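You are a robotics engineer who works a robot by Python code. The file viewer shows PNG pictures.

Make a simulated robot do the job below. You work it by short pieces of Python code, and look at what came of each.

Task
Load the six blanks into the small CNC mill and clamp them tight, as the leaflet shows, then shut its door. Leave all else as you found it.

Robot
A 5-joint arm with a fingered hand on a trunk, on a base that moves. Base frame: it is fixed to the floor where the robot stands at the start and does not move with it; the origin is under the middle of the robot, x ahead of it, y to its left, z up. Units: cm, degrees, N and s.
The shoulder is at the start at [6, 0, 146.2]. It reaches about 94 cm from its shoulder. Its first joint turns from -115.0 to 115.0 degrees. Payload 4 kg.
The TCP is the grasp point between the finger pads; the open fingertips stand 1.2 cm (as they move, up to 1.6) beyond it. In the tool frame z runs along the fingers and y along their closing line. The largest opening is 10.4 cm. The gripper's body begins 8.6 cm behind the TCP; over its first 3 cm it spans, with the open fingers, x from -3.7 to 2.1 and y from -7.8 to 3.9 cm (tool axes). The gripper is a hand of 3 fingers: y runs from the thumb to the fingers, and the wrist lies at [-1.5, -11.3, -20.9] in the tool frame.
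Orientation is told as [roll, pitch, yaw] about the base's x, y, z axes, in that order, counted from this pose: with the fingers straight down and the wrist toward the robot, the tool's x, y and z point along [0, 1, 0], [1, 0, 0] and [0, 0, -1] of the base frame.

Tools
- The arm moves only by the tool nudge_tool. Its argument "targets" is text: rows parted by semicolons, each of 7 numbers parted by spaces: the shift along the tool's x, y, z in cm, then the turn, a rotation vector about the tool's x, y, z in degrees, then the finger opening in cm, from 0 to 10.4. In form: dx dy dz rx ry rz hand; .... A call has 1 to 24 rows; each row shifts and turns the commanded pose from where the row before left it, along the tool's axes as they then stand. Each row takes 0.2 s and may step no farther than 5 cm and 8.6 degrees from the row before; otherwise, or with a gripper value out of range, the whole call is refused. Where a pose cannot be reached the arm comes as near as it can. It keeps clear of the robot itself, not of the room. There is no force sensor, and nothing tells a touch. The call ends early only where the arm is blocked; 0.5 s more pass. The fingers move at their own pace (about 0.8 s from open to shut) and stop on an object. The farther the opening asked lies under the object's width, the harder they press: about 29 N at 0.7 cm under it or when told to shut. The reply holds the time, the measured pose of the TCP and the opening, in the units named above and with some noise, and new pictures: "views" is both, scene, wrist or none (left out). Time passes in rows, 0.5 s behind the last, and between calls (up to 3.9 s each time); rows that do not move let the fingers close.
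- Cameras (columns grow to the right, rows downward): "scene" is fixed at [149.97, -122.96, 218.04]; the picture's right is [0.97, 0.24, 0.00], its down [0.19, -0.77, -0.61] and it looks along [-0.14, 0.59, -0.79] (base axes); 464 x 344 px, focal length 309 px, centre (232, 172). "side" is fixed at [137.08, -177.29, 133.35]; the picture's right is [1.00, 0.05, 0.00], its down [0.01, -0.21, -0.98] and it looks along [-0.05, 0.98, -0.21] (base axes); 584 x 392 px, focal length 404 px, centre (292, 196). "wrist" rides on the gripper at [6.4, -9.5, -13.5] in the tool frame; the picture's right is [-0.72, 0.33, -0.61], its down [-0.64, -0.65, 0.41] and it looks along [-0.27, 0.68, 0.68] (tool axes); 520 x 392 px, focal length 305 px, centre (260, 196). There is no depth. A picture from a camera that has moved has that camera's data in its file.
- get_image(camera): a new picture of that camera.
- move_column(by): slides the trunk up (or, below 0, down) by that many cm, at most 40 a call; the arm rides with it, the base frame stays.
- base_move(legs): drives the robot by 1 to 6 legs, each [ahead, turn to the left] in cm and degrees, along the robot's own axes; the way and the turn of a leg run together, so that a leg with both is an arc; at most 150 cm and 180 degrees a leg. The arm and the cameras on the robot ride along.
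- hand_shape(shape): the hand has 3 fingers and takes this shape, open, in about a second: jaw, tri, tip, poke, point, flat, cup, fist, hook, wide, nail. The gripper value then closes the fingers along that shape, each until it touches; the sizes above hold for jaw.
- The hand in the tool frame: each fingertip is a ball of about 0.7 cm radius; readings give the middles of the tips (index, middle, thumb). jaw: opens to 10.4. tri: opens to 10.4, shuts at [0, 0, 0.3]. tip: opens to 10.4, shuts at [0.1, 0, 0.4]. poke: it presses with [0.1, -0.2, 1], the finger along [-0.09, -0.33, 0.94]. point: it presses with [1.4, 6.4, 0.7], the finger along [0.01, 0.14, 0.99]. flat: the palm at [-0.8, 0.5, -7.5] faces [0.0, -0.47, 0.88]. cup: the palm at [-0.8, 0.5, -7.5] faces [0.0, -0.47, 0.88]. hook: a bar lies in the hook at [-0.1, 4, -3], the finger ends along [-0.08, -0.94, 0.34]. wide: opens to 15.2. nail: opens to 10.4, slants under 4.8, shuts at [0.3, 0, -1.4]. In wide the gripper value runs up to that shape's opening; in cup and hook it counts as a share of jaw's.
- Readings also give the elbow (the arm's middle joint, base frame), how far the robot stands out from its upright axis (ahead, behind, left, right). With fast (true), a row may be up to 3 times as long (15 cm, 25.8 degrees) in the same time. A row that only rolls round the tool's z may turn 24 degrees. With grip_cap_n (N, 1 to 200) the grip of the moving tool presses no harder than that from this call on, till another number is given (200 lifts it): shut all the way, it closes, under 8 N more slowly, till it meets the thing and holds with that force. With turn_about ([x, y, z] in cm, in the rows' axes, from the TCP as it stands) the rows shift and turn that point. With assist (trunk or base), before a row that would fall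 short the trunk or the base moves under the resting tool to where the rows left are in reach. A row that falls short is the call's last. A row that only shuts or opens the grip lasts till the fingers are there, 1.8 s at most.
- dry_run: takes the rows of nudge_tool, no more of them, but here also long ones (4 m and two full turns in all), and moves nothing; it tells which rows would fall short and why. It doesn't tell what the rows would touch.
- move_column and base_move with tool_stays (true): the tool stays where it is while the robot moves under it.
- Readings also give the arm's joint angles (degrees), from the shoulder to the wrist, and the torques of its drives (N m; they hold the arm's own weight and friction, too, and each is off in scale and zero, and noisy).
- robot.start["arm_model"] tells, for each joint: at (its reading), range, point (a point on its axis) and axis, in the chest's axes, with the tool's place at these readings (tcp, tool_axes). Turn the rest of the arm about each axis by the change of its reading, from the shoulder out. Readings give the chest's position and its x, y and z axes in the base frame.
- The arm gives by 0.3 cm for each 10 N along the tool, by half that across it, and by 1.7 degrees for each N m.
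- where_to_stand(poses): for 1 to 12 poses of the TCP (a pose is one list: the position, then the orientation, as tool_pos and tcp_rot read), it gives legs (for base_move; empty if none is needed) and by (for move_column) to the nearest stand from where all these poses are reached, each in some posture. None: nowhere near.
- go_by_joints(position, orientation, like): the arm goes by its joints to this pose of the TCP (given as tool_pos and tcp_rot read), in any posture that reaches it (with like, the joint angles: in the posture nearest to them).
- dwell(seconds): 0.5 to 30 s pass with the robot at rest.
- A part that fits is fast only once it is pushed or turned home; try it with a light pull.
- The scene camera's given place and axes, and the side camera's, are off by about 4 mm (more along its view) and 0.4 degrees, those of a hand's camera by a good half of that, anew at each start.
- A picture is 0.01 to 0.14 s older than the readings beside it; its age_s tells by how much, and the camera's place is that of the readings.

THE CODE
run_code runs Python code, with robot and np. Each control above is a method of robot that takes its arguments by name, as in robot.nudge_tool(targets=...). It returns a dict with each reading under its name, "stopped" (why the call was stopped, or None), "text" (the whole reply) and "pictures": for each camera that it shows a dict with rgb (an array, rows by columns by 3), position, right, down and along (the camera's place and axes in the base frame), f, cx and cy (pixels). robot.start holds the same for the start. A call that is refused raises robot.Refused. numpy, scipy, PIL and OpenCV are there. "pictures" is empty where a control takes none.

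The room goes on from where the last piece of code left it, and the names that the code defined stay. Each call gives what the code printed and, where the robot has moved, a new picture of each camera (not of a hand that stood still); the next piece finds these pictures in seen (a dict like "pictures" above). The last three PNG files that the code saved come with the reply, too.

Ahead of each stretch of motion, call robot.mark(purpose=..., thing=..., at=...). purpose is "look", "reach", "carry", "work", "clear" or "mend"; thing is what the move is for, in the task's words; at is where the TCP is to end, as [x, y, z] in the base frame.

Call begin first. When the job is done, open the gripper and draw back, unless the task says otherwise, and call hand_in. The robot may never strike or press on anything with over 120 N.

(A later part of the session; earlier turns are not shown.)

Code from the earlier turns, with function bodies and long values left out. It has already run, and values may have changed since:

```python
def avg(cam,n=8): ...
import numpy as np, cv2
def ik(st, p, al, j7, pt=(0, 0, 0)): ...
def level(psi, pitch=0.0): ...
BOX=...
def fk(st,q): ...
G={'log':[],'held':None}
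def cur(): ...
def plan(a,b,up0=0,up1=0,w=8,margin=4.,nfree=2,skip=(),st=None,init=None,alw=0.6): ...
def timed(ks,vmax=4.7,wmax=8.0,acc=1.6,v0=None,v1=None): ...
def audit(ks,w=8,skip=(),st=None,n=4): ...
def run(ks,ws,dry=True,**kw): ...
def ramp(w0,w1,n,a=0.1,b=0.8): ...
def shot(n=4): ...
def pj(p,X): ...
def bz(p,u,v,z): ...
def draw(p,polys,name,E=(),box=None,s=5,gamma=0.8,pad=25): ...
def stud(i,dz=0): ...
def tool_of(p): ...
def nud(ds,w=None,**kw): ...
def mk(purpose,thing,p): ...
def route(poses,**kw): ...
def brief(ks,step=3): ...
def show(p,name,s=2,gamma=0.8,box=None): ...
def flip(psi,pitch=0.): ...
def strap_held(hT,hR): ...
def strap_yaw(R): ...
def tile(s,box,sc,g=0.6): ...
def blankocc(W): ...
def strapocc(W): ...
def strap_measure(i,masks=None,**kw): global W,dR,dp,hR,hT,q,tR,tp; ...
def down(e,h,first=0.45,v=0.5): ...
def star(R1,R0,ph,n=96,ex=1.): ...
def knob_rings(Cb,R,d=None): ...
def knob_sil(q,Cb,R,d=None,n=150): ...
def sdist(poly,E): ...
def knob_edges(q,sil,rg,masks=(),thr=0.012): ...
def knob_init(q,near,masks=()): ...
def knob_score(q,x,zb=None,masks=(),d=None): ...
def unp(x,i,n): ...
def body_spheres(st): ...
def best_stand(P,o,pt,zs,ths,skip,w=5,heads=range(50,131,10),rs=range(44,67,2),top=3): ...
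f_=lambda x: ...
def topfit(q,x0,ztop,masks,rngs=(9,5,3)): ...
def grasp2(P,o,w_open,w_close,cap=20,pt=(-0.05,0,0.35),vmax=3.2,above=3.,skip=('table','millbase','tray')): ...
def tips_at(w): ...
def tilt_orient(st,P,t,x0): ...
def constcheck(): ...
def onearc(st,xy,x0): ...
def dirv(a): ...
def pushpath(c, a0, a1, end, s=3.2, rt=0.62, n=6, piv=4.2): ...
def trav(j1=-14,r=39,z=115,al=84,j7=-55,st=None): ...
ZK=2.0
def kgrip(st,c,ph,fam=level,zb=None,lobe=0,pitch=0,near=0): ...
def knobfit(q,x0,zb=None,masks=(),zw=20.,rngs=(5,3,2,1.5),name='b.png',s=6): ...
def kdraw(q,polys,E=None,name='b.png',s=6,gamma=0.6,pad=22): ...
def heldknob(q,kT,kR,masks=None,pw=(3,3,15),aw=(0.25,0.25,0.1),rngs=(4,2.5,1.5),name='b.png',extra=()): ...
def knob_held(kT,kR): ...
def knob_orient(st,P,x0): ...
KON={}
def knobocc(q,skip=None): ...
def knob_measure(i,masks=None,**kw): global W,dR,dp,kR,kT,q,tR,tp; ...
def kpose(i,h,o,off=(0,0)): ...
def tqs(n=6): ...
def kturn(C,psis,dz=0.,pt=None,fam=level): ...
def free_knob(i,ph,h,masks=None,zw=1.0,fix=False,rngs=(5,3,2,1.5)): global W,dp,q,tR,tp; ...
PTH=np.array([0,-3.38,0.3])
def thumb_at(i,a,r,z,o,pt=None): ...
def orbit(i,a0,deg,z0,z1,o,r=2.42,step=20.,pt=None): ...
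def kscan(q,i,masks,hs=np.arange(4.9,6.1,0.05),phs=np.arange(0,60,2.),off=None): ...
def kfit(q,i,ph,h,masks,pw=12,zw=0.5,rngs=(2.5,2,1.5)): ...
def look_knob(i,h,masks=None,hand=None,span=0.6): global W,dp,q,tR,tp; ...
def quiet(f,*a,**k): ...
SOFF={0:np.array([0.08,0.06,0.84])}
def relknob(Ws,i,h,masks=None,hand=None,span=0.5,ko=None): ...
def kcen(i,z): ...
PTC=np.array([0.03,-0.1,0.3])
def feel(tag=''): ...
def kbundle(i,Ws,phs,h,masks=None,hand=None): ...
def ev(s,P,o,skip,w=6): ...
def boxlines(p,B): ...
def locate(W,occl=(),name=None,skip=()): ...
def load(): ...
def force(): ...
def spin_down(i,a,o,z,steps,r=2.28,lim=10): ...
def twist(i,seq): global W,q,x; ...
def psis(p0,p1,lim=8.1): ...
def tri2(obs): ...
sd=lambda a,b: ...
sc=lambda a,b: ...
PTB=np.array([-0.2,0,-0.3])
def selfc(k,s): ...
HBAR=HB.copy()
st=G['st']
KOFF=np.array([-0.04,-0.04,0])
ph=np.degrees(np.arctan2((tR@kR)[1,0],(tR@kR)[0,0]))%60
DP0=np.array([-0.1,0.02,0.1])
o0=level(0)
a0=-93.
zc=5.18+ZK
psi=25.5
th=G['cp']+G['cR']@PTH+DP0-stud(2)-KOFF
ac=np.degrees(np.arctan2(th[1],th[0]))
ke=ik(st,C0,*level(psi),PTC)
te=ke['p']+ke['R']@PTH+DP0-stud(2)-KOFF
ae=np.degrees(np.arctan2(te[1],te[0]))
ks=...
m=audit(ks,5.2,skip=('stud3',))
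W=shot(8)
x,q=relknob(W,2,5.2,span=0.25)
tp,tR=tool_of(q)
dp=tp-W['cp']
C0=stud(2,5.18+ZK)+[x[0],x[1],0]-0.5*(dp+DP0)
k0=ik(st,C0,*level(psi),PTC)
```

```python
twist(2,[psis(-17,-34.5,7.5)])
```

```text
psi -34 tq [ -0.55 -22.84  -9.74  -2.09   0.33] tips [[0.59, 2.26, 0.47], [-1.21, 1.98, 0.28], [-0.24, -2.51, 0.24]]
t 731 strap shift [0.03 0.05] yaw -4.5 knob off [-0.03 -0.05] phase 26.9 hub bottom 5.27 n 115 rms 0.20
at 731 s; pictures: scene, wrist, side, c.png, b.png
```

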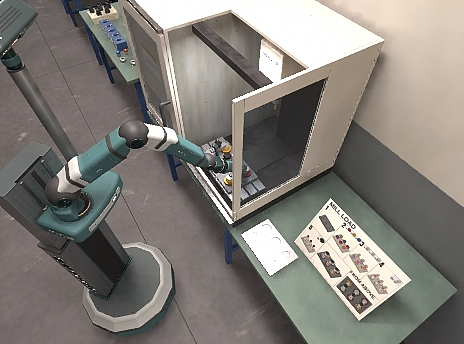

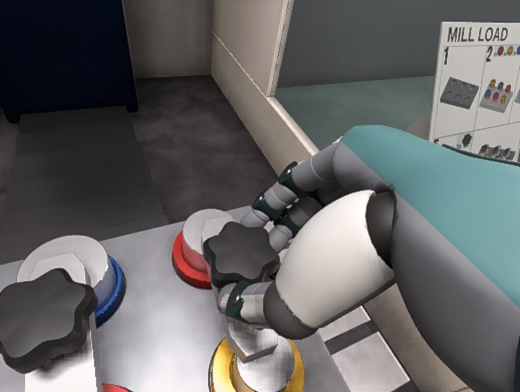

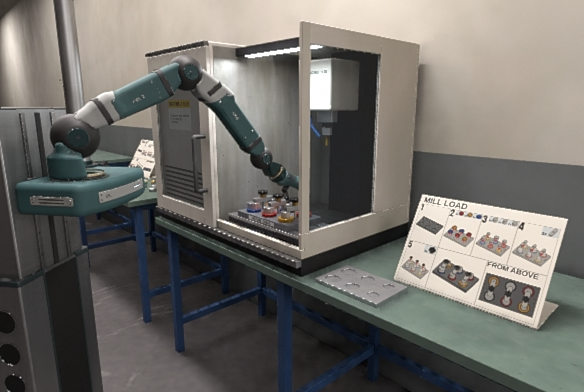

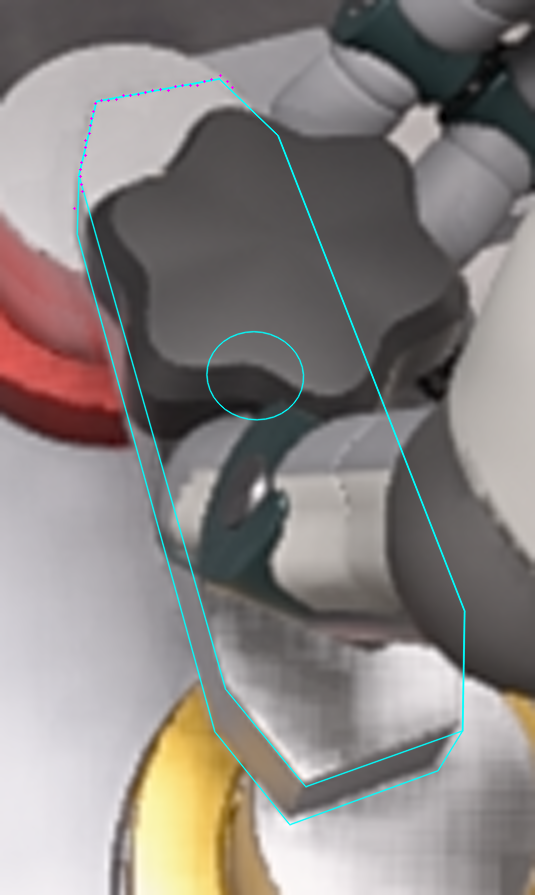

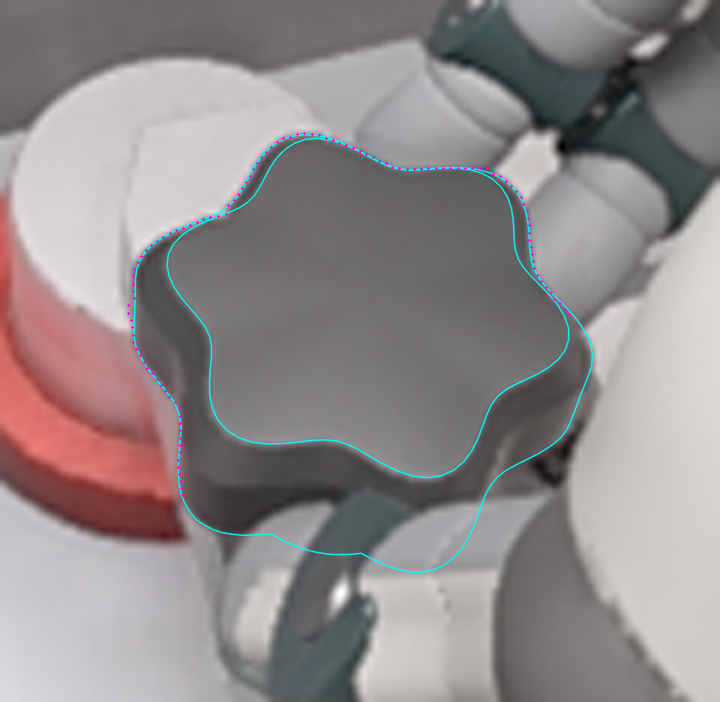

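```python
import inspect
PS=29
k0=ik(st,C0,*level(-34.5),PTC); back=kturn(C0,psis(-34.5,PS),pt=PTC)
quiet(run,[k0]+back,5.6); quiet(run,[back[-1]],[2.2]); feel('closed')
twist(2,[psis(PS,4,7),psis(4,-17,7),psis(-17,-34.5,7.5)])
```

```text
closed tq [  1.09 -21.28  -5.43  -0.22   0.01] tips [[0.78, 2.46, 0.36], [-1.11, 2.3, 0.39], [0.0, -2.37, 0.4]]
    psi 4 tq [  2.13 -23.19  -7.46  -0.78   0.19] tips [[0.7, 2.24, 0.38], [-1.08, 2.22, 0.3], [-0.27, -2.47, 0.33]]
t 737 strap shift [-0.04  0.07] yaw -4.1 knob off [-0.03 -0.06] phase 6.2 hub bottom 5.27 n 108 rms 0.18
    psi -17 tq [  1.63 -23.49  -9.82  -1.71   0.33] tips [[0.7, 2.24, 0.38], [-1.08, 2.22, 0.3], [-0.29, -2.47, 0.3]]
t 738 strap shift [0.   0.01] yaw -4.6 knob off [-0.02 -0.06] phase 49.2 hub bottom 5.28 n 108 rms 0.24
    psi -34 tq [ -0.09 -23.42  -8.34  -1.65   0.44] tips [[0.56, 2.3, 0.44], [-1.16, 2.09, 0.26], [-0.26, -2.56, 0.28]]
t 739 strap shift [-0.05  0.06] yaw -5.6 knob off [ 0.01 -0.07] phase 31.7 hub bottom 5.31 n 108 rms 0.24
at 739 s; pictures: scene, wrist, side, c.png, b.png
```

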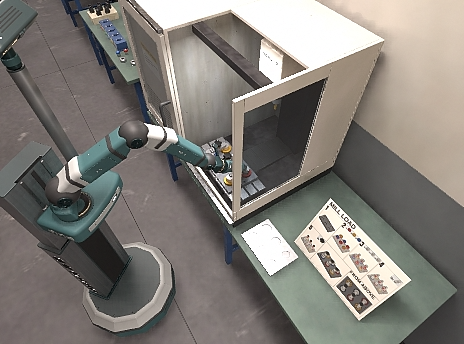

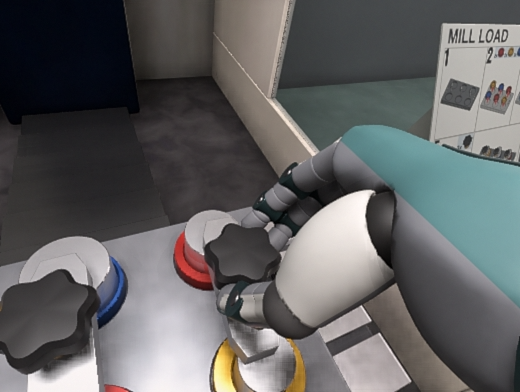

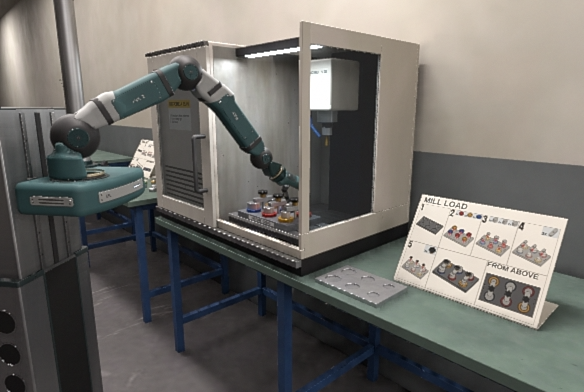

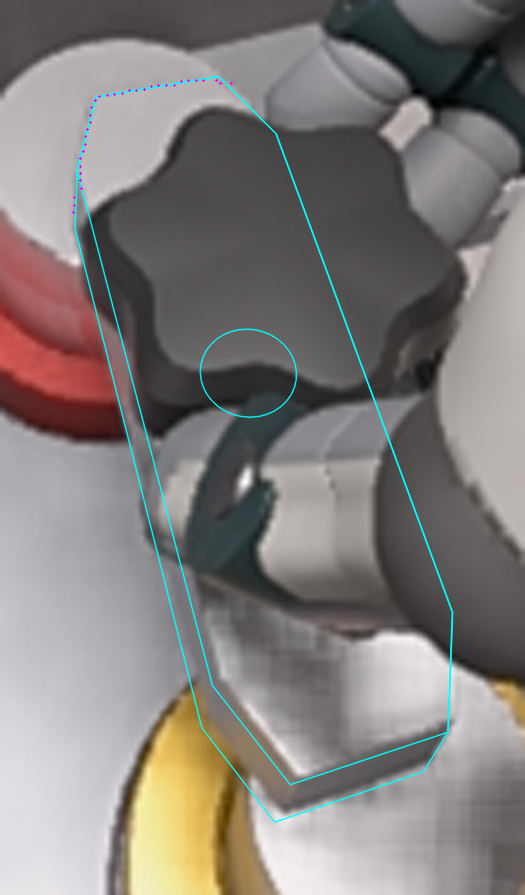

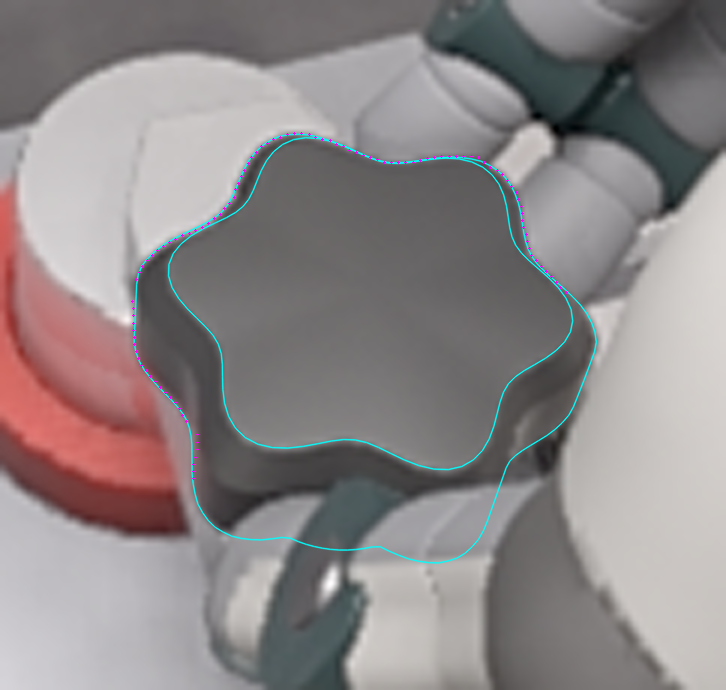

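```python
PS=33
k0=ik(st,C0,*level(-34.5),PTC); back=kturn(C0,psis(-34.5,PS),pt=PTC)
quiet(run,[k0]+back,5.6); quiet(run,[back[-1]],[2.2]); feel('closed')
twist(2,[psis(PS,8,7),psis(8,-13,7),psis(-13,-34.5,7.5)])
```

```text
closed tq [ -0.78 -21.3   -6.44  -0.42  -0.01] tips [[0.69, 2.25, 0.37], [-1.15, 2.2, 0.4], [0.0, -2.56, 0.28]]
    psi 8 tq [ -1.3  -22.21  -7.5   -0.37   0.42] tips [[0.59, 2.16, 0.43], [-1.08, 2.15, 0.29], [-0.6, -2.51, 0.25]]
t 746 strap shift [-0.01  0.06] yaw -4.3 knob off [-0.02 -0.06] phase 22.0 hub bottom 5.26 n 97 rms 0.32
    psi -13 tq [ -3.55 -22.24  -7.61  -0.97   0.69] tips [[0.53, 2.3, 0.46], [-1.11, 2.18, 0.26], [-0.18, -2.49, 0.34]]
t 747 strap shift [-0.    0.02] yaw -4.8 knob off [-0.03 -0.06] phase 0.1 hub bottom 5.27 n 108 rms 0.21
    psi -34 tq [ -7.02 -24.52 -10.41  -2.55   0.86] tips [[0.72, 2.54, 0.44], [-1.26, 2.22, 0.26], [-0.31, -2.32, 0.22]]
t 749 strap shift [-0.    0.07] yaw -5.1 knob off [-0.03 -0.06] phase 41.3 hub bottom 5.28 n 109 rms 0.25
at 749 s; pictures: scene, wrist, side, c.png, b.png
```

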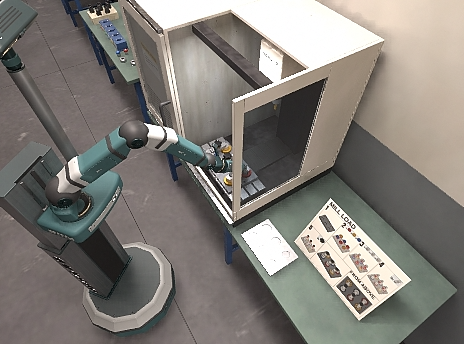

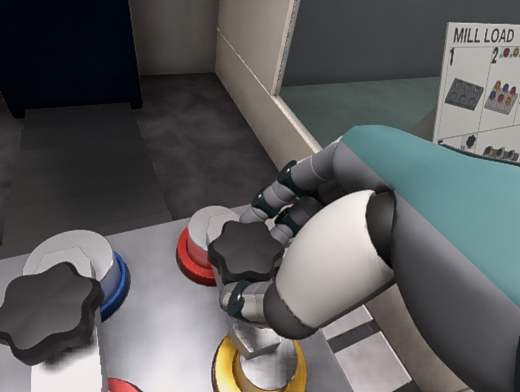

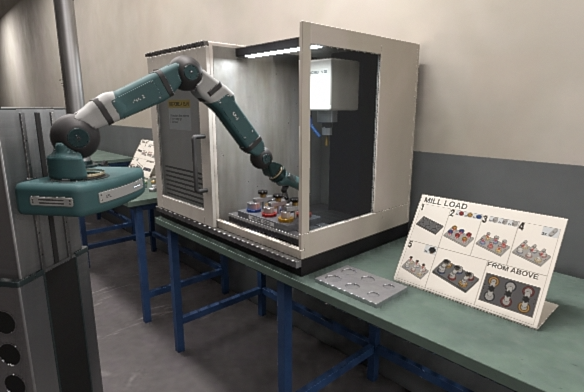

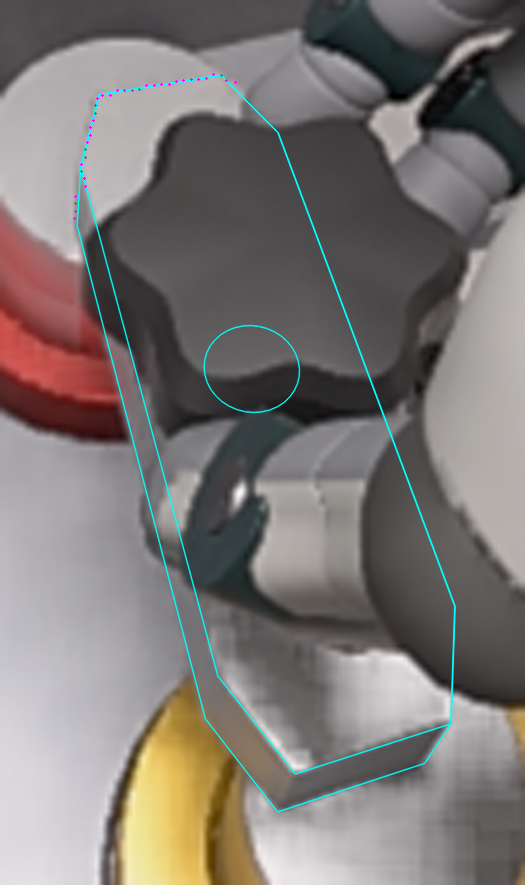

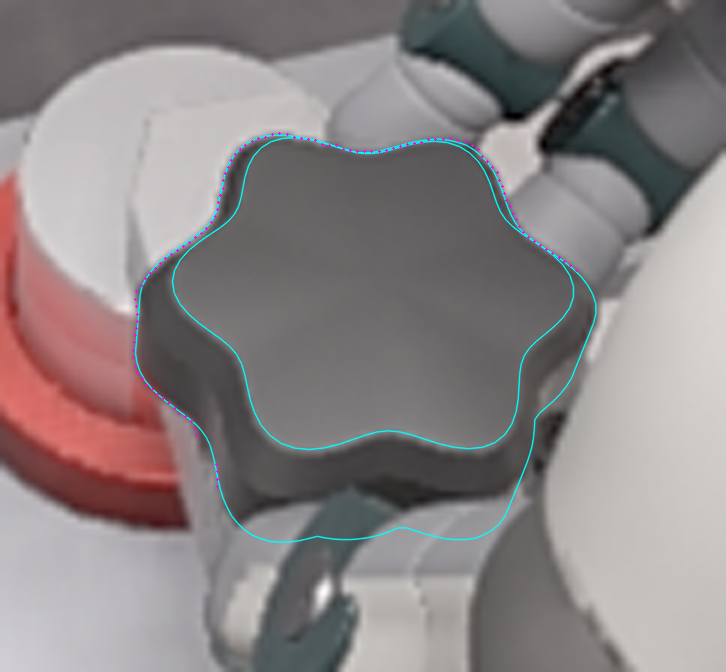

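```python
PS=34
k0=ik(st,C0,*level(-34.5),PTC); back=kturn(C0,psis(-34.5,PS),pt=PTC)
print(back[-1].get('q'))
quiet(run,[k0]+back,5.6); quiet(run,[back[-1]],[2.2]); feel('closed')
twist(2,[psis(PS,14,7),psis(14,-2,6),psis(-2,-18,6),psis(-18,-34.5,6)])
```

```text
[-46.53  54.18  84.3   -5.02 -44.44]
    closed tq [ -1.99 -21.55  -6.53  -0.89   0.1 ] tips [[0.57, 2.33, 0.49], [-1.19, 2.25, 0.34], [-0.08, -2.49, 0.3]]
    psi 14 tq [ -5.04 -23.44  -8.58  -0.85   0.73] tips [[0.71, 2.06, 0.44], [-1.15, 2.1, 0.3], [-0.96, -2.58, 0.18]]
t 755 strap shift [0.   0.09] yaw -4.6 knob off [-0.01 -0.06] phase 40.7 hub bottom 5.23 n 95 rms 0.26
    psi -2 tq [ -4.75 -23.4   -8.86  -0.94   1.02] tips [[0.6, 2.17, 0.39], [-1.18, 2.02, 0.35], [-0.96, -2.58, 0.18]]
t 756 strap shift [-0.01  0.05] yaw -4.8 knob off [-0.02 -0.06] phase 26.7 hub bottom 5.23 n 91 rms 0.25
    psi -18 tq [ 15.81 -18.49  -0.37   2.52  -0.66] tips [[0.64, 1.67, 0.32], [-1.18, 2.02, 0.35], [1.9, -0.64, -0.31]]
t 758 strap shift [-0.01  0.12] yaw -4.6 knob off [-0.   -0.07] phase 20.6 hub bottom 5.17 n 62 rms 0.50
thumb slipped
at 758 s; pictures: scene, wrist, side, c.png, b.png
```

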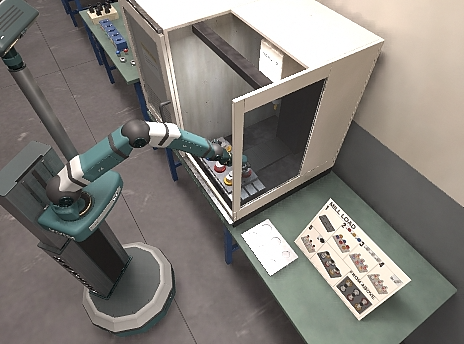

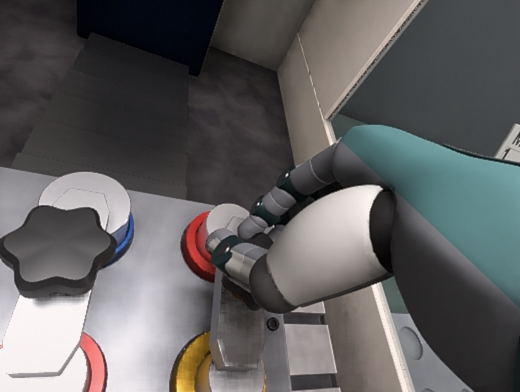

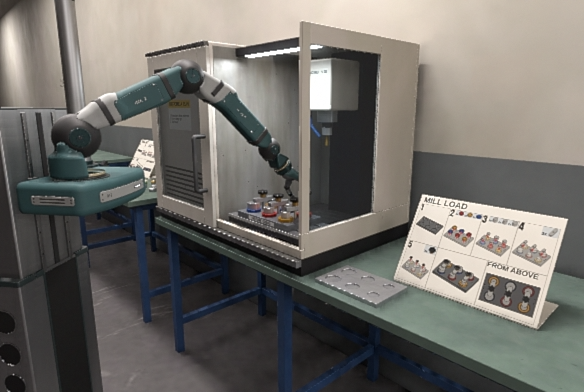

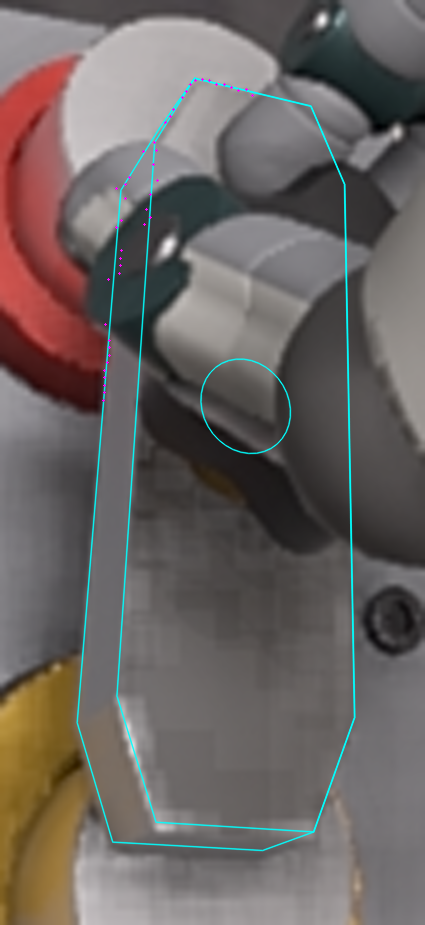

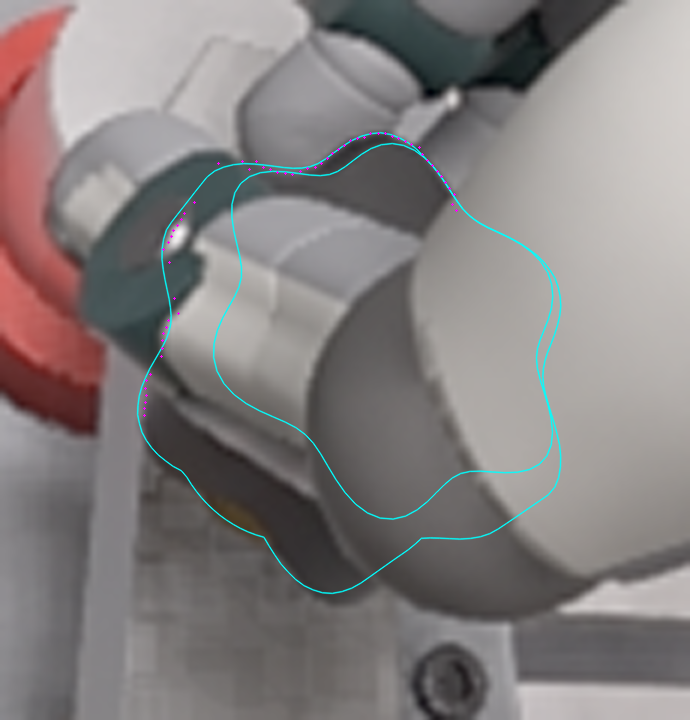

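```python
kk=ik(st,C0,*level(-18),PTC)
ku=ik(st,C0+[0,0,4.0],*level(-18),PTC)
mk('clear','star knob',ku['p'])
quiet(run,[kk],[5.8]); feel('open'); print(G['w'])
```

```text
open tq [  0.92 -21.04  -6.63  -0.88  -0.05] tips [[0.64, 3.59, 0.34], [-1.07, 3.65, 0.41], [-0.03, -3.79, 0.29]]
5.8
at 759 s; pictures: scene, wrist, side
```

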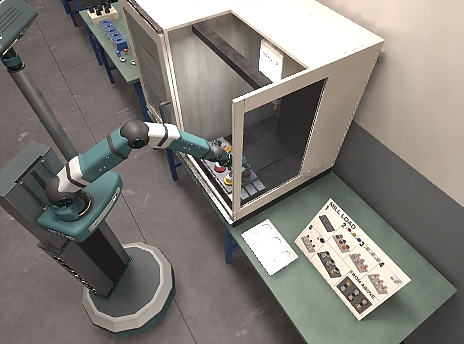

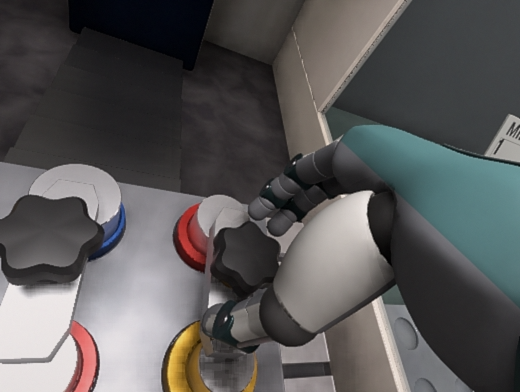

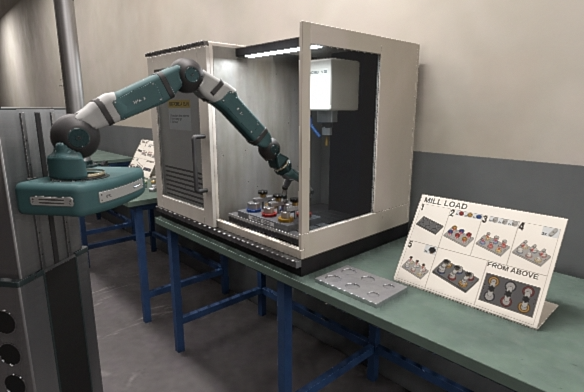

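```python
W=shot(6); x,q=relknob(W,2,5.2,span=0.25)
BOX['kn3']=(stud(2)[0]-2.1,stud(2)[0]+2.1,stud(2)[1]-2.1,stud(2)[1]+2.1,97.5,100.45)
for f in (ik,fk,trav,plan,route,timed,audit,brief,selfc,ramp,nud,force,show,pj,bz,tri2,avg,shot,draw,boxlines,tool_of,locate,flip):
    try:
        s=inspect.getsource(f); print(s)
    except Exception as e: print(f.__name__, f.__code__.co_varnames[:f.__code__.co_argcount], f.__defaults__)
print(kk.keys(), kk)
```

```text
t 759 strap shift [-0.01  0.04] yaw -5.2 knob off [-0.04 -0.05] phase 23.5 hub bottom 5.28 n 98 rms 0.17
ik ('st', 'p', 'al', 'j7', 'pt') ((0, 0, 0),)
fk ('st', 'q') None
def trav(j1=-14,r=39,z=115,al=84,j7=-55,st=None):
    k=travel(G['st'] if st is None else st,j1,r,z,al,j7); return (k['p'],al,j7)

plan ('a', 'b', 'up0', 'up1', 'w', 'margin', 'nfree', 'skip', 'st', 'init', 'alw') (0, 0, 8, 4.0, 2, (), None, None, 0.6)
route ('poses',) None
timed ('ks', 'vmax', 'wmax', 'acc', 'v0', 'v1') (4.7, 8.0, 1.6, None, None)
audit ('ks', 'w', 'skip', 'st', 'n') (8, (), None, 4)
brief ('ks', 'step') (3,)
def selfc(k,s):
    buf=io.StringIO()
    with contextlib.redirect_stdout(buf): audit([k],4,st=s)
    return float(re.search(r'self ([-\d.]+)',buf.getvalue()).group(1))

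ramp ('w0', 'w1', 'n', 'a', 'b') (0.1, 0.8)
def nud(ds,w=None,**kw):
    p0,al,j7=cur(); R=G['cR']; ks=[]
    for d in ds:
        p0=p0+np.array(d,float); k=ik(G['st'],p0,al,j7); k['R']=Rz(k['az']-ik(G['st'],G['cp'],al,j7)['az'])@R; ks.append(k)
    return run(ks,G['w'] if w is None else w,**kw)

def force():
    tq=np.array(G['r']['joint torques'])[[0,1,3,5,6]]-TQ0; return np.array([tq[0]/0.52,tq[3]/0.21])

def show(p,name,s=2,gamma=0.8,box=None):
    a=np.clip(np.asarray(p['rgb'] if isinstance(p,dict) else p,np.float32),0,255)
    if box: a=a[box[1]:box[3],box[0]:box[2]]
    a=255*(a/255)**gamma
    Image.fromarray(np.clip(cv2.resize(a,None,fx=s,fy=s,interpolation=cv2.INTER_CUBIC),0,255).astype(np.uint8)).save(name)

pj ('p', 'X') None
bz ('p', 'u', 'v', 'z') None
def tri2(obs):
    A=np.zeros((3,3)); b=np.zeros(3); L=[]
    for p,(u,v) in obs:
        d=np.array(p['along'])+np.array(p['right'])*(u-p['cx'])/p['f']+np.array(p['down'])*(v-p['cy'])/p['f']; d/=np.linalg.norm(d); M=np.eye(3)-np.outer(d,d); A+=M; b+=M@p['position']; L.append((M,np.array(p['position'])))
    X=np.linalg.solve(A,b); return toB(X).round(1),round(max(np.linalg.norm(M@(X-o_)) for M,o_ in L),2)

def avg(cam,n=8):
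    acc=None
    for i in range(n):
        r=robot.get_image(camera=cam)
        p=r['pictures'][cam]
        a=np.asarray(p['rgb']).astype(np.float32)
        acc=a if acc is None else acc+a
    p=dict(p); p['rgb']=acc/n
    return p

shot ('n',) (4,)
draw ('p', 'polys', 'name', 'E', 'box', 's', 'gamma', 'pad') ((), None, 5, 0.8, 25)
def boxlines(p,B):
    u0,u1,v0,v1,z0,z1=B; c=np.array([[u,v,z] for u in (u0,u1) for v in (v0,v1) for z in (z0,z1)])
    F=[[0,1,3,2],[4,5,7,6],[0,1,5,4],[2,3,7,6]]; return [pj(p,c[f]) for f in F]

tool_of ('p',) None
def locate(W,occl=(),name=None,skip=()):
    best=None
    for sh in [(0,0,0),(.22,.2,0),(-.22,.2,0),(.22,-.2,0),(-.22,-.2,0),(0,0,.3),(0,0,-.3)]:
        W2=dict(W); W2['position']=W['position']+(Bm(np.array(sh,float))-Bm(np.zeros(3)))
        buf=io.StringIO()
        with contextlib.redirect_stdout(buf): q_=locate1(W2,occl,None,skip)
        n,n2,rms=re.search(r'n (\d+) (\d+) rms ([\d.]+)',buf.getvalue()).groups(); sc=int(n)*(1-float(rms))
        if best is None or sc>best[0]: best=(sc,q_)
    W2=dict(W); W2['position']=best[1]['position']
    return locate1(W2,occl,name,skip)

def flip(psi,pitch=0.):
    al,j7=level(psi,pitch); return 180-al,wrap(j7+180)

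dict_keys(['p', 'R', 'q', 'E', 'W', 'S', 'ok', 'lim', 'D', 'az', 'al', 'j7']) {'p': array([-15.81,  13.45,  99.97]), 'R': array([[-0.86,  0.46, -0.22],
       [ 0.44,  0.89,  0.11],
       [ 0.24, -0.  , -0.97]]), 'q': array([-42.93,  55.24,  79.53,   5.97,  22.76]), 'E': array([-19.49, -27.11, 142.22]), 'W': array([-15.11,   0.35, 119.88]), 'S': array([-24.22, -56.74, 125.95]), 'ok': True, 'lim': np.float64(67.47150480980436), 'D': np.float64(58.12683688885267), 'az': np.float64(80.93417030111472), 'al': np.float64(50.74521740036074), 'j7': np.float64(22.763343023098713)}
at 759 s; pictures: c.png, b.png
```

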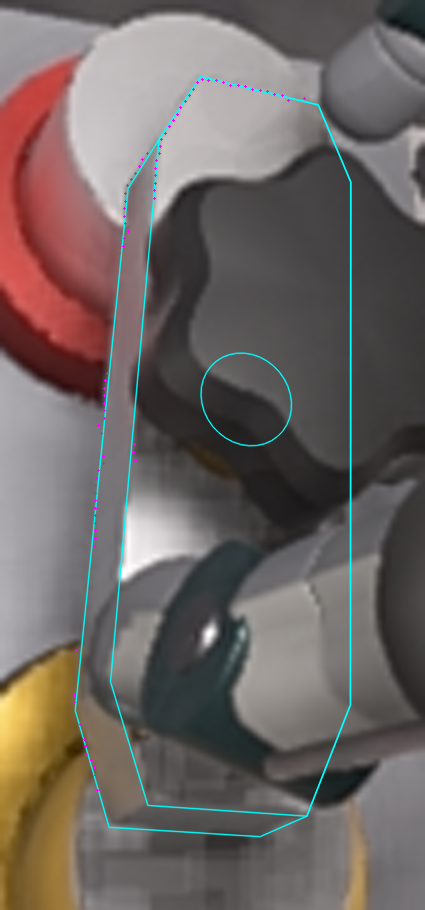

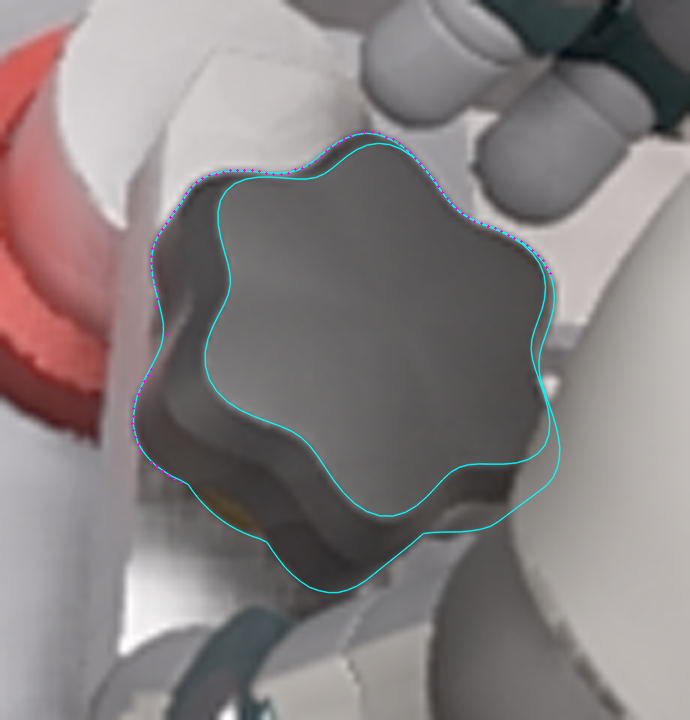

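```python
print(HBAR,PTB)
o=level(48); print(o)
for du in (0,8,16,24,32,40,48.7):
    k=ik(st,np.array([HBAR[0]+du,HBAR[1],111.5]),*o,PTB)
    print(du,'q',k['q'].round(0),'D %.1f'%k['D'],'ok',k['ok'],'x',k['R'][:,0].round(2),'y',k['R'][:,1].round(2),'z',k['R'][:,2].round(2),'W',k['W'].round(1),'E',k['E'].round(1),'self',selfc(k,st))
import dis
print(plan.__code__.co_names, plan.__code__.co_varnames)
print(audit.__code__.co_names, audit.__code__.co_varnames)
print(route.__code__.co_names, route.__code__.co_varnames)
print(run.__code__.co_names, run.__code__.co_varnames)
print(cur())
```

```text
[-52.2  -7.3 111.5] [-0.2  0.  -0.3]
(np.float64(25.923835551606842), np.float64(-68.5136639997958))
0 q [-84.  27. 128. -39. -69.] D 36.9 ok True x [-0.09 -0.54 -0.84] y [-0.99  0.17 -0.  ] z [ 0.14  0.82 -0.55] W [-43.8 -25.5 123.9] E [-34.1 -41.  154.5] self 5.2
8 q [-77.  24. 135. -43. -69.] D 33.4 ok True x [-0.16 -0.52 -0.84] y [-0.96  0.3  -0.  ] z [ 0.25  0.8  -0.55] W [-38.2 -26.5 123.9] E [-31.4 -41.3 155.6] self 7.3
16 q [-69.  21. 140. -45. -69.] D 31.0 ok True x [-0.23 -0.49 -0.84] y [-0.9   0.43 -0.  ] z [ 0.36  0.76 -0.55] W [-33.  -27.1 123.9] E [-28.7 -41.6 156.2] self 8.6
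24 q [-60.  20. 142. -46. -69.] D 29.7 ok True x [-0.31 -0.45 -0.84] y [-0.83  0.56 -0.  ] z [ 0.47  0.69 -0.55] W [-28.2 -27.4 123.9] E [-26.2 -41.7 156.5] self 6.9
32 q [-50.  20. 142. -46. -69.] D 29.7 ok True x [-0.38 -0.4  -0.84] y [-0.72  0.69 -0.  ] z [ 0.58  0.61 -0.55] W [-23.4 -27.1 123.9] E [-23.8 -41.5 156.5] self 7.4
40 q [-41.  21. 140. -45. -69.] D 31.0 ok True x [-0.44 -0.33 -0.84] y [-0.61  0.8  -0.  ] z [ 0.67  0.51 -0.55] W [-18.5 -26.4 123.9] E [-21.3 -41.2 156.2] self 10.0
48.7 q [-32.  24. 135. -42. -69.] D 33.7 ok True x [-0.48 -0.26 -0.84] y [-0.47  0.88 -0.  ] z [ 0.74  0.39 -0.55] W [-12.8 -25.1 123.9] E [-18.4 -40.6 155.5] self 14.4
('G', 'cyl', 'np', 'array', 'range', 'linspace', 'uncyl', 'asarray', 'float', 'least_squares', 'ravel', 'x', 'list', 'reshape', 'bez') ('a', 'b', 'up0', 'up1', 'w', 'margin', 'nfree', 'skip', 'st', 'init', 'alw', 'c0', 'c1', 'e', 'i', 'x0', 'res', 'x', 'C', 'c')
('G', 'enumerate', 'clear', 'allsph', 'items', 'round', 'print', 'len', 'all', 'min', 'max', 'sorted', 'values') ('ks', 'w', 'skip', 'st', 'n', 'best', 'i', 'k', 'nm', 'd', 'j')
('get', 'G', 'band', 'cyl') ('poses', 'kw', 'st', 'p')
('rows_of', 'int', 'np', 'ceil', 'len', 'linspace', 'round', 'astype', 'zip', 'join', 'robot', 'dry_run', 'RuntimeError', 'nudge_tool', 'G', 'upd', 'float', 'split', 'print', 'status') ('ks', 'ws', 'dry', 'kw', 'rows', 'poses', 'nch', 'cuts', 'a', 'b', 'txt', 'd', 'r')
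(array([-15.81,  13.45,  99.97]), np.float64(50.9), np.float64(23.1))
at 759 s; pictures: none, as the robot has not moved
```

```python
Sd=avg('side',8); Sc=avg('scene',8)
show(Sd,'a.png',4,0.8,(130,10,340,290)); show(Sc,'b.png',5,0.8,(100,0,300,240)); show(Sd,'c.png',6,0.9,(385,185,580,340))
```

```text
at 759 s; pictures: a.png, b.png, c.png
```

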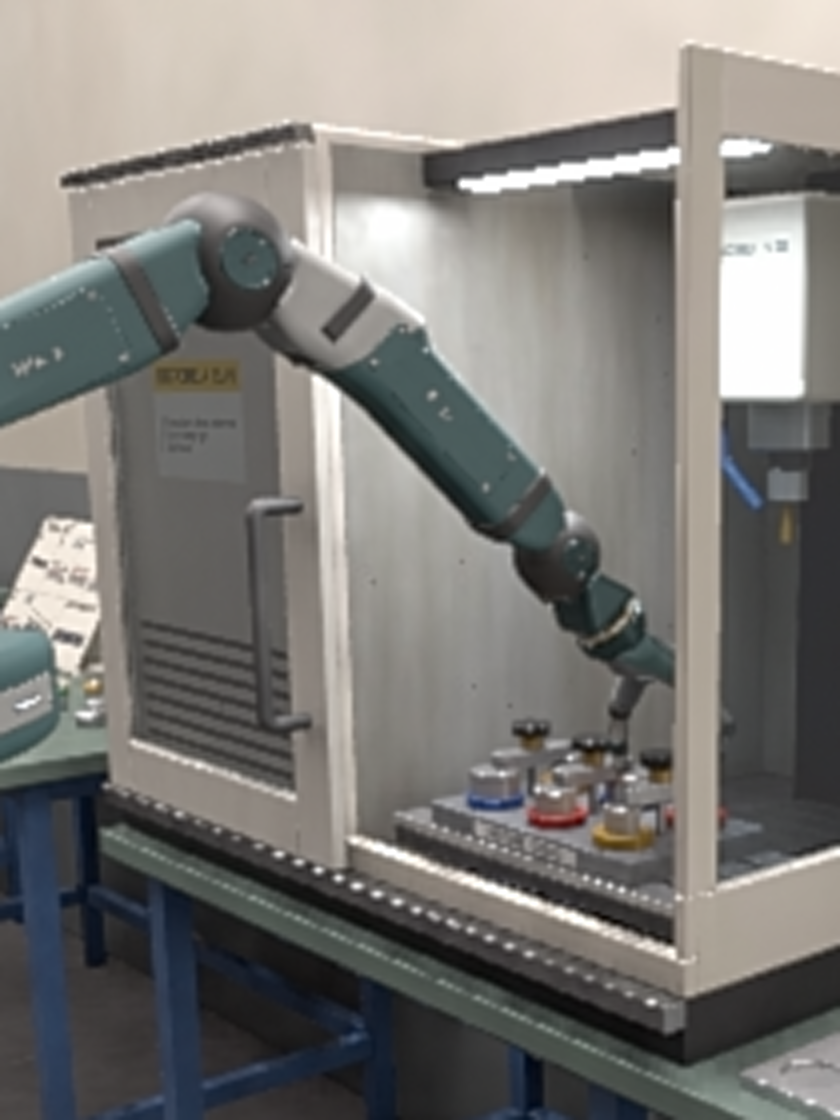

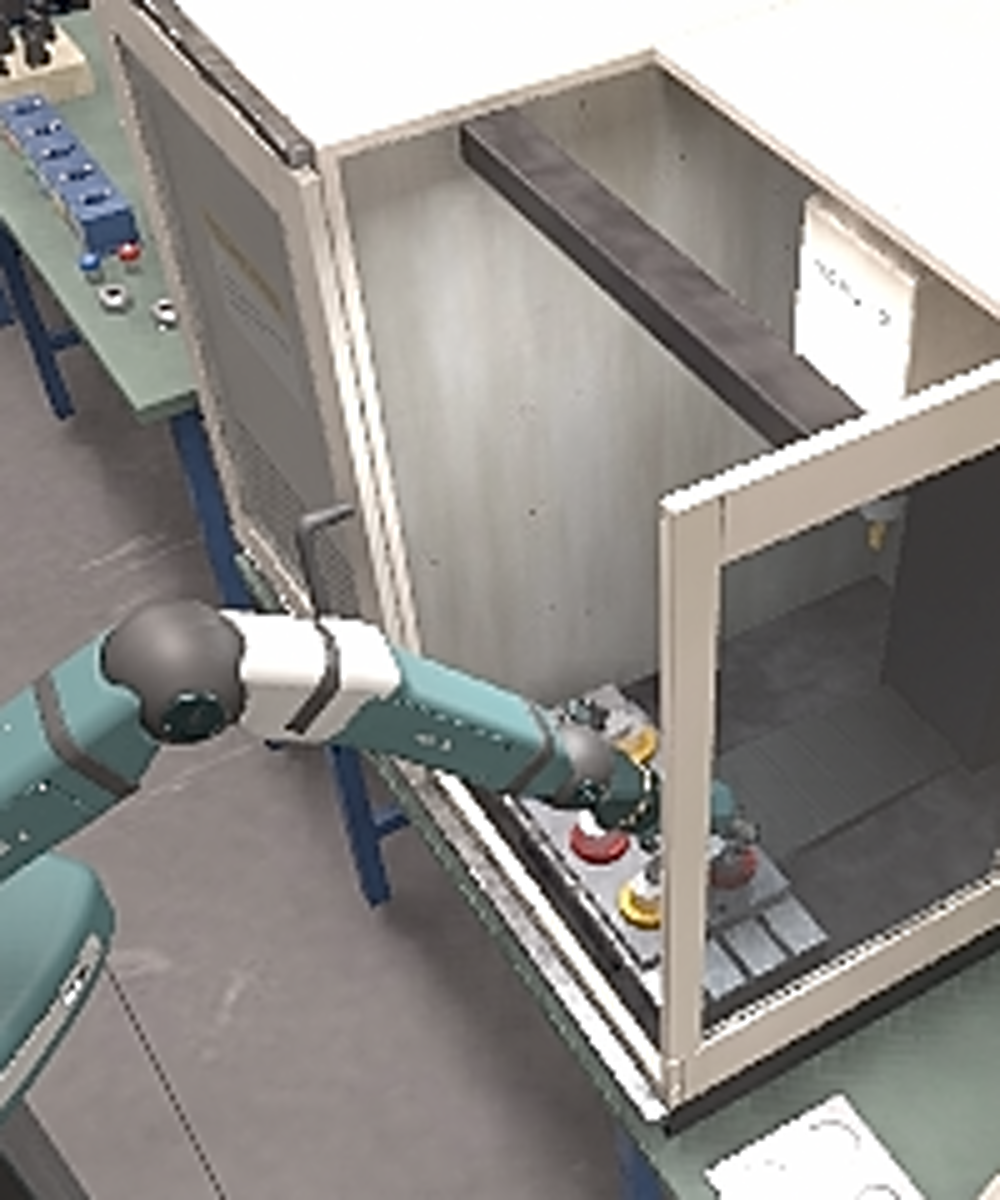

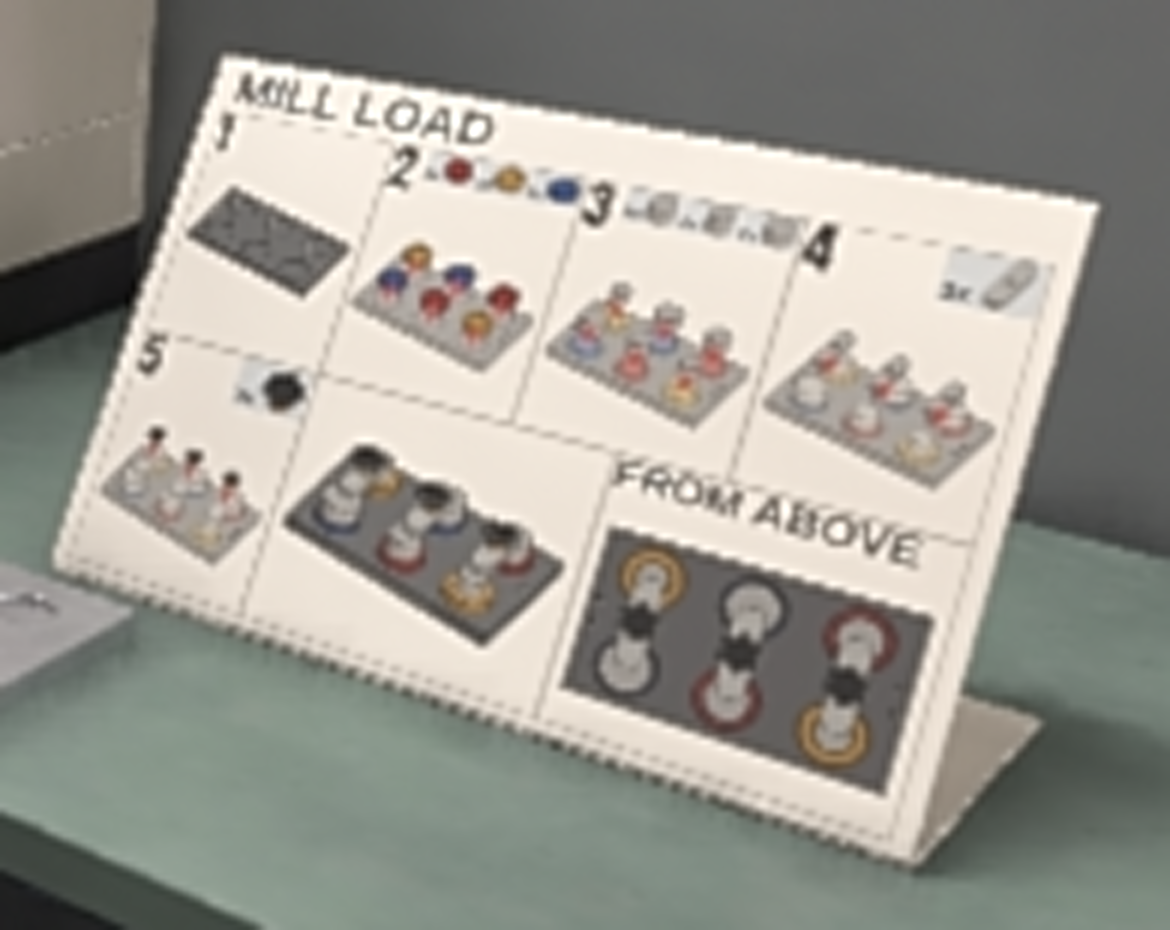

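```python
PTB=np.array([-0.2,0,-0.7])
kg=ik(st,HBAR,*o,PTB)
zt=kg['R'][:,2]
ppre=kg['p']-6.5*zt
kpre=ik(st,ppre,*o)
print(kg['p'],ppre,kpre['q'],kpre['D'],selfc(kpre,st))
a=cur(); b=(ppre,*o)
ks=plan(a,b,up0=4.0,up1=0,w=5.8,margin=4.0,nfree=2,skip=('kn3','s3','stud3','bBR','bFR'))
print(type(ks),len(ks))
kt=timed(ks); print(len(kt)); brief(kt,1); audit(kt,5.8,n=8)
```

```text
[-52.12  -6.83 110.95] [-53.07 -12.19 114.51] [-87.87  17.39 135.82 -37.29 -68.51] 33.0420049835946 4.0
<class 'list'> 300
19
[[-16, 13, 101, 50, -43], [-18, 11, 103, 49, -45], [-21, 9, 104, 48, -47], [-24, 7, 105, 47, -50], [-26, 4, 107, 46, -52], [-29, 1, 108, 44, -55], [-31, -1, 109, 43, -58], [-33, -4, 109, 42, -62], [-36, -6, 110, 42, -65], [-38, -9, 111, 41, -68], [-40, -11, 112, 40, -72], [-42, -13, 112, 39, -75], [-44, -15, 113, 37, -79], [-46, -16, 113, 36, -82], [-48, -16, 113, 34, -85], [-50, -15, 114, 31, -87], [-52, -14, 114, 28, -88], [-53, -13, 114, 27, -88], [-53, -12, 115, 26, -88]]
rows 19 ok True lim 4.9 Dmax 57.3 self 4.0 [('kn3', (-0.4, 0, 45)), ('stud3', (2.5, 0, 45)), ('s3', (2.5, 0, 45)), ('handle', (2.7, 18, 55)), ('bBR', (3.6, 0, 45)), ('kn2', (4.0, 2, 35)), ('bFR', (4.2, 0, 55)), ('s2', (6.0, 1, 55))]
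at 759 s; pictures: none, as the robot has not moved
```

```python
ppre=kg['p']-6.0*zt; b=(ppre,*o)
a0=cur(); a1=(a0[0]+[0,0,2.2],a0[1],a0[2])
ks=plan(a1,b,up0=3.0,up1=0,w=5.8,margin=4.0,nfree=2,skip=('kn3','s3','stud3','bBR','bFR'))
pre=[ik(st,a0[0]+[0,0,z_],a0[1],a0[2]) for z_ in np.linspace(0,2.2,12)[:-1]]
ksd=pre+ks
kt=timed(ksd); print(len(kt)); audit(kt,5.8,n=8)
CP=np.array([6.4,-9.5,-13.5]); CR=np.array([[-0.72,0.33,-0.61],[-0.64,-0.65,0.41],[-0.27,0.68,0.68]])
def camproj(k,X):
    X=np.atleast_2d(X); c=k['p']+k['R']@CP; d=(X-c)@k['R']@CR.T
    return np.c_[260+305*d[:,0]/d[:,2],196+305*d[:,1]/d[:,2]]
pts=np.array([[-35.3,8.7,96],[-35.3,18.2,96],[-16,8.6,96],[-16,18,96],[-75,-1,130],[-52.2,-7.3,111.5]])
for j,k in enumerate(kt): print(j,k['p'].round(1),round(k['j7']),camproj(k,pts).round().astype(int).tolist())
```

```text
20
rows 20 ok True lim 4.7 Dmax 58.0 self 4.1 [('kn3', (0.4, 0, 45)), ('handle', (2.3, 19, 55)), ('s3', (2.8, 0, 45)), ('stud3', (3.1, 0, 55)), ('bBR', (3.9, 0, 45)), ('kn2', (4.1, 3, 35)), ('bFR', (4.5, 0, 55)), ('lbody', (6.2, 10, 40))]
0 [-15.8  13.4 101.5] 23 [[-291, 396], [-129, 186], [219, 367], [217, 231], [620, 284], [787, 22]]
1 [-17.1  12.3 103.3] 20 [[-191, 339], [-66, 175], [222, 354], [225, 233], [644, 328], [880, 43]]
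2 [-19.8  10.1 104.3] 14 [[-76, 261], [21, 146], [241, 332], [249, 230], [664, 440], [1020, 158]]
3 [-22.4   7.8 105.1] 9 [[11, 219], [89, 135], [257, 322], [270, 234], [686, 592], [1285, 349]]
4 [-25.    5.4 105.8] 3 [[78, 199], [142, 137], [271, 321], [286, 245], [719, 826], [2144, 879]]
5 [-27.5   2.9 106.5] -2 [[129, 194], [183, 147], [280, 327], [298, 260], [786, 1287], [-9074, -5468]]
6 [-29.9   0.4 107.1] -8 [[168, 199], [214, 163], [286, 339], [306, 280], [1032, 2885], [-647, -629]]
7 [-32.2  -2.1 107.7] -13 [[196, 212], [237, 183], [287, 356], [309, 302], [-731, -8156], [-94, -275]]
8 [-34.4  -4.5 108.4] -18 [[215, 229], [253, 206], [284, 377], [308, 328], [323, -1454], [100, -124]]
9 [-36.5  -7.  109. ] -23 [[227, 249], [261, 232], [276, 402], [302, 356], [432, -690], [195, -31]]
10 [-38.5  -9.3 109.7] -29 [[232, 272], [264, 259], [263, 430], [291, 387], [468, -380], [246, 37]]
11 [-40.5 -11.5 110.4] -34 [[230, 298], [261, 287], [243, 463], [274, 421], [481, -204], [274, 93]]
12 [-42.4 -13.4 111.1] -39 [[220, 325], [250, 317], [215, 500], [250, 459], [483, -86], [287, 140]]
13 [-44.3 -15.  111.8] -44 [[202, 354], [233, 348], [176, 546], [216, 501], [479, 1], [289, 182]]
14 [-46.3 -15.8 112.5] -49 [[173, 384], [206, 379], [119, 602], [169, 552], [470, 69], [281, 219]]
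15 [-48.5 -15.9 113.2] -55 [[130, 415], [166, 411], [33, 675], [100, 612], [458, 121], [264, 250]]
16 [-50.4 -14.9 113.7] -60 [[75, 442], [116, 437], [-91, 770], [8, 679], [447, 157], [242, 271]]
17 [-51.8 -13.5 114. ] -64 [[21, 459], [71, 453], [-230, 867], [-85, 738], [439, 176], [224, 280]]
18 [-52.6 -12.4 114.2] -67 [[-19, 468], [38, 461], [-356, 952], [-161, 782], [435, 185], [212, 283]]
19 [-53.  -11.8 114.2] -69 [[-40, 472], [21, 463], [-428, 1000], [-201, 805], [434, 188], [206, 283]]
at 759 s; pictures: none, as the robot has not moved
```

```python
P_=np.array([k['p'] for k in ksd])
i5=int(np.argmin(np.linalg.norm(P_-kt[5]['p'],axis=1))); i14=int(np.argmin(np.linalg.norm(P_-kt[14]['p'],axis=1)))
seg1=timed(ksd[:i5+1]); seg2=timed(ksd[i5:i14+1]); print(len(seg1),len(seg2)); brief(seg1,1)
mk('reach','door handle',kg['p'])
run(seg1,5.8)
W5=shot(8); show(W5,'a.png',3,0.8,(60,90,400,392))
```

```text
8 12
[[-16, 13, 101, 51, -43], [-17, 12, 103, 50, -44], [-20, 10, 104, 49, -46], [-22, 8, 105, 48, -48], [-24, 6, 106, 47, -51], [-26, 4, 106, 46, -52], [-27, 3, 106, 46, -53], [-28, 3, 106, 45, -54]]
t 761.3 stopped None tcp [-27.75   2.84 106.32] meas-cmd [-0.25 -0.06 -0.14] rot err [0.1  0.11 0.32] w 5.93 q [-54.4  33.9 110.4  -8.8  -2.2] al 45.5 th 2.4 tq [  0.29 -17.12  -6.92  -0.79   0.01] st [-28.94 -60.43  38.01 126.02]
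at 761 s; pictures: scene, wrist, side, a.png
```

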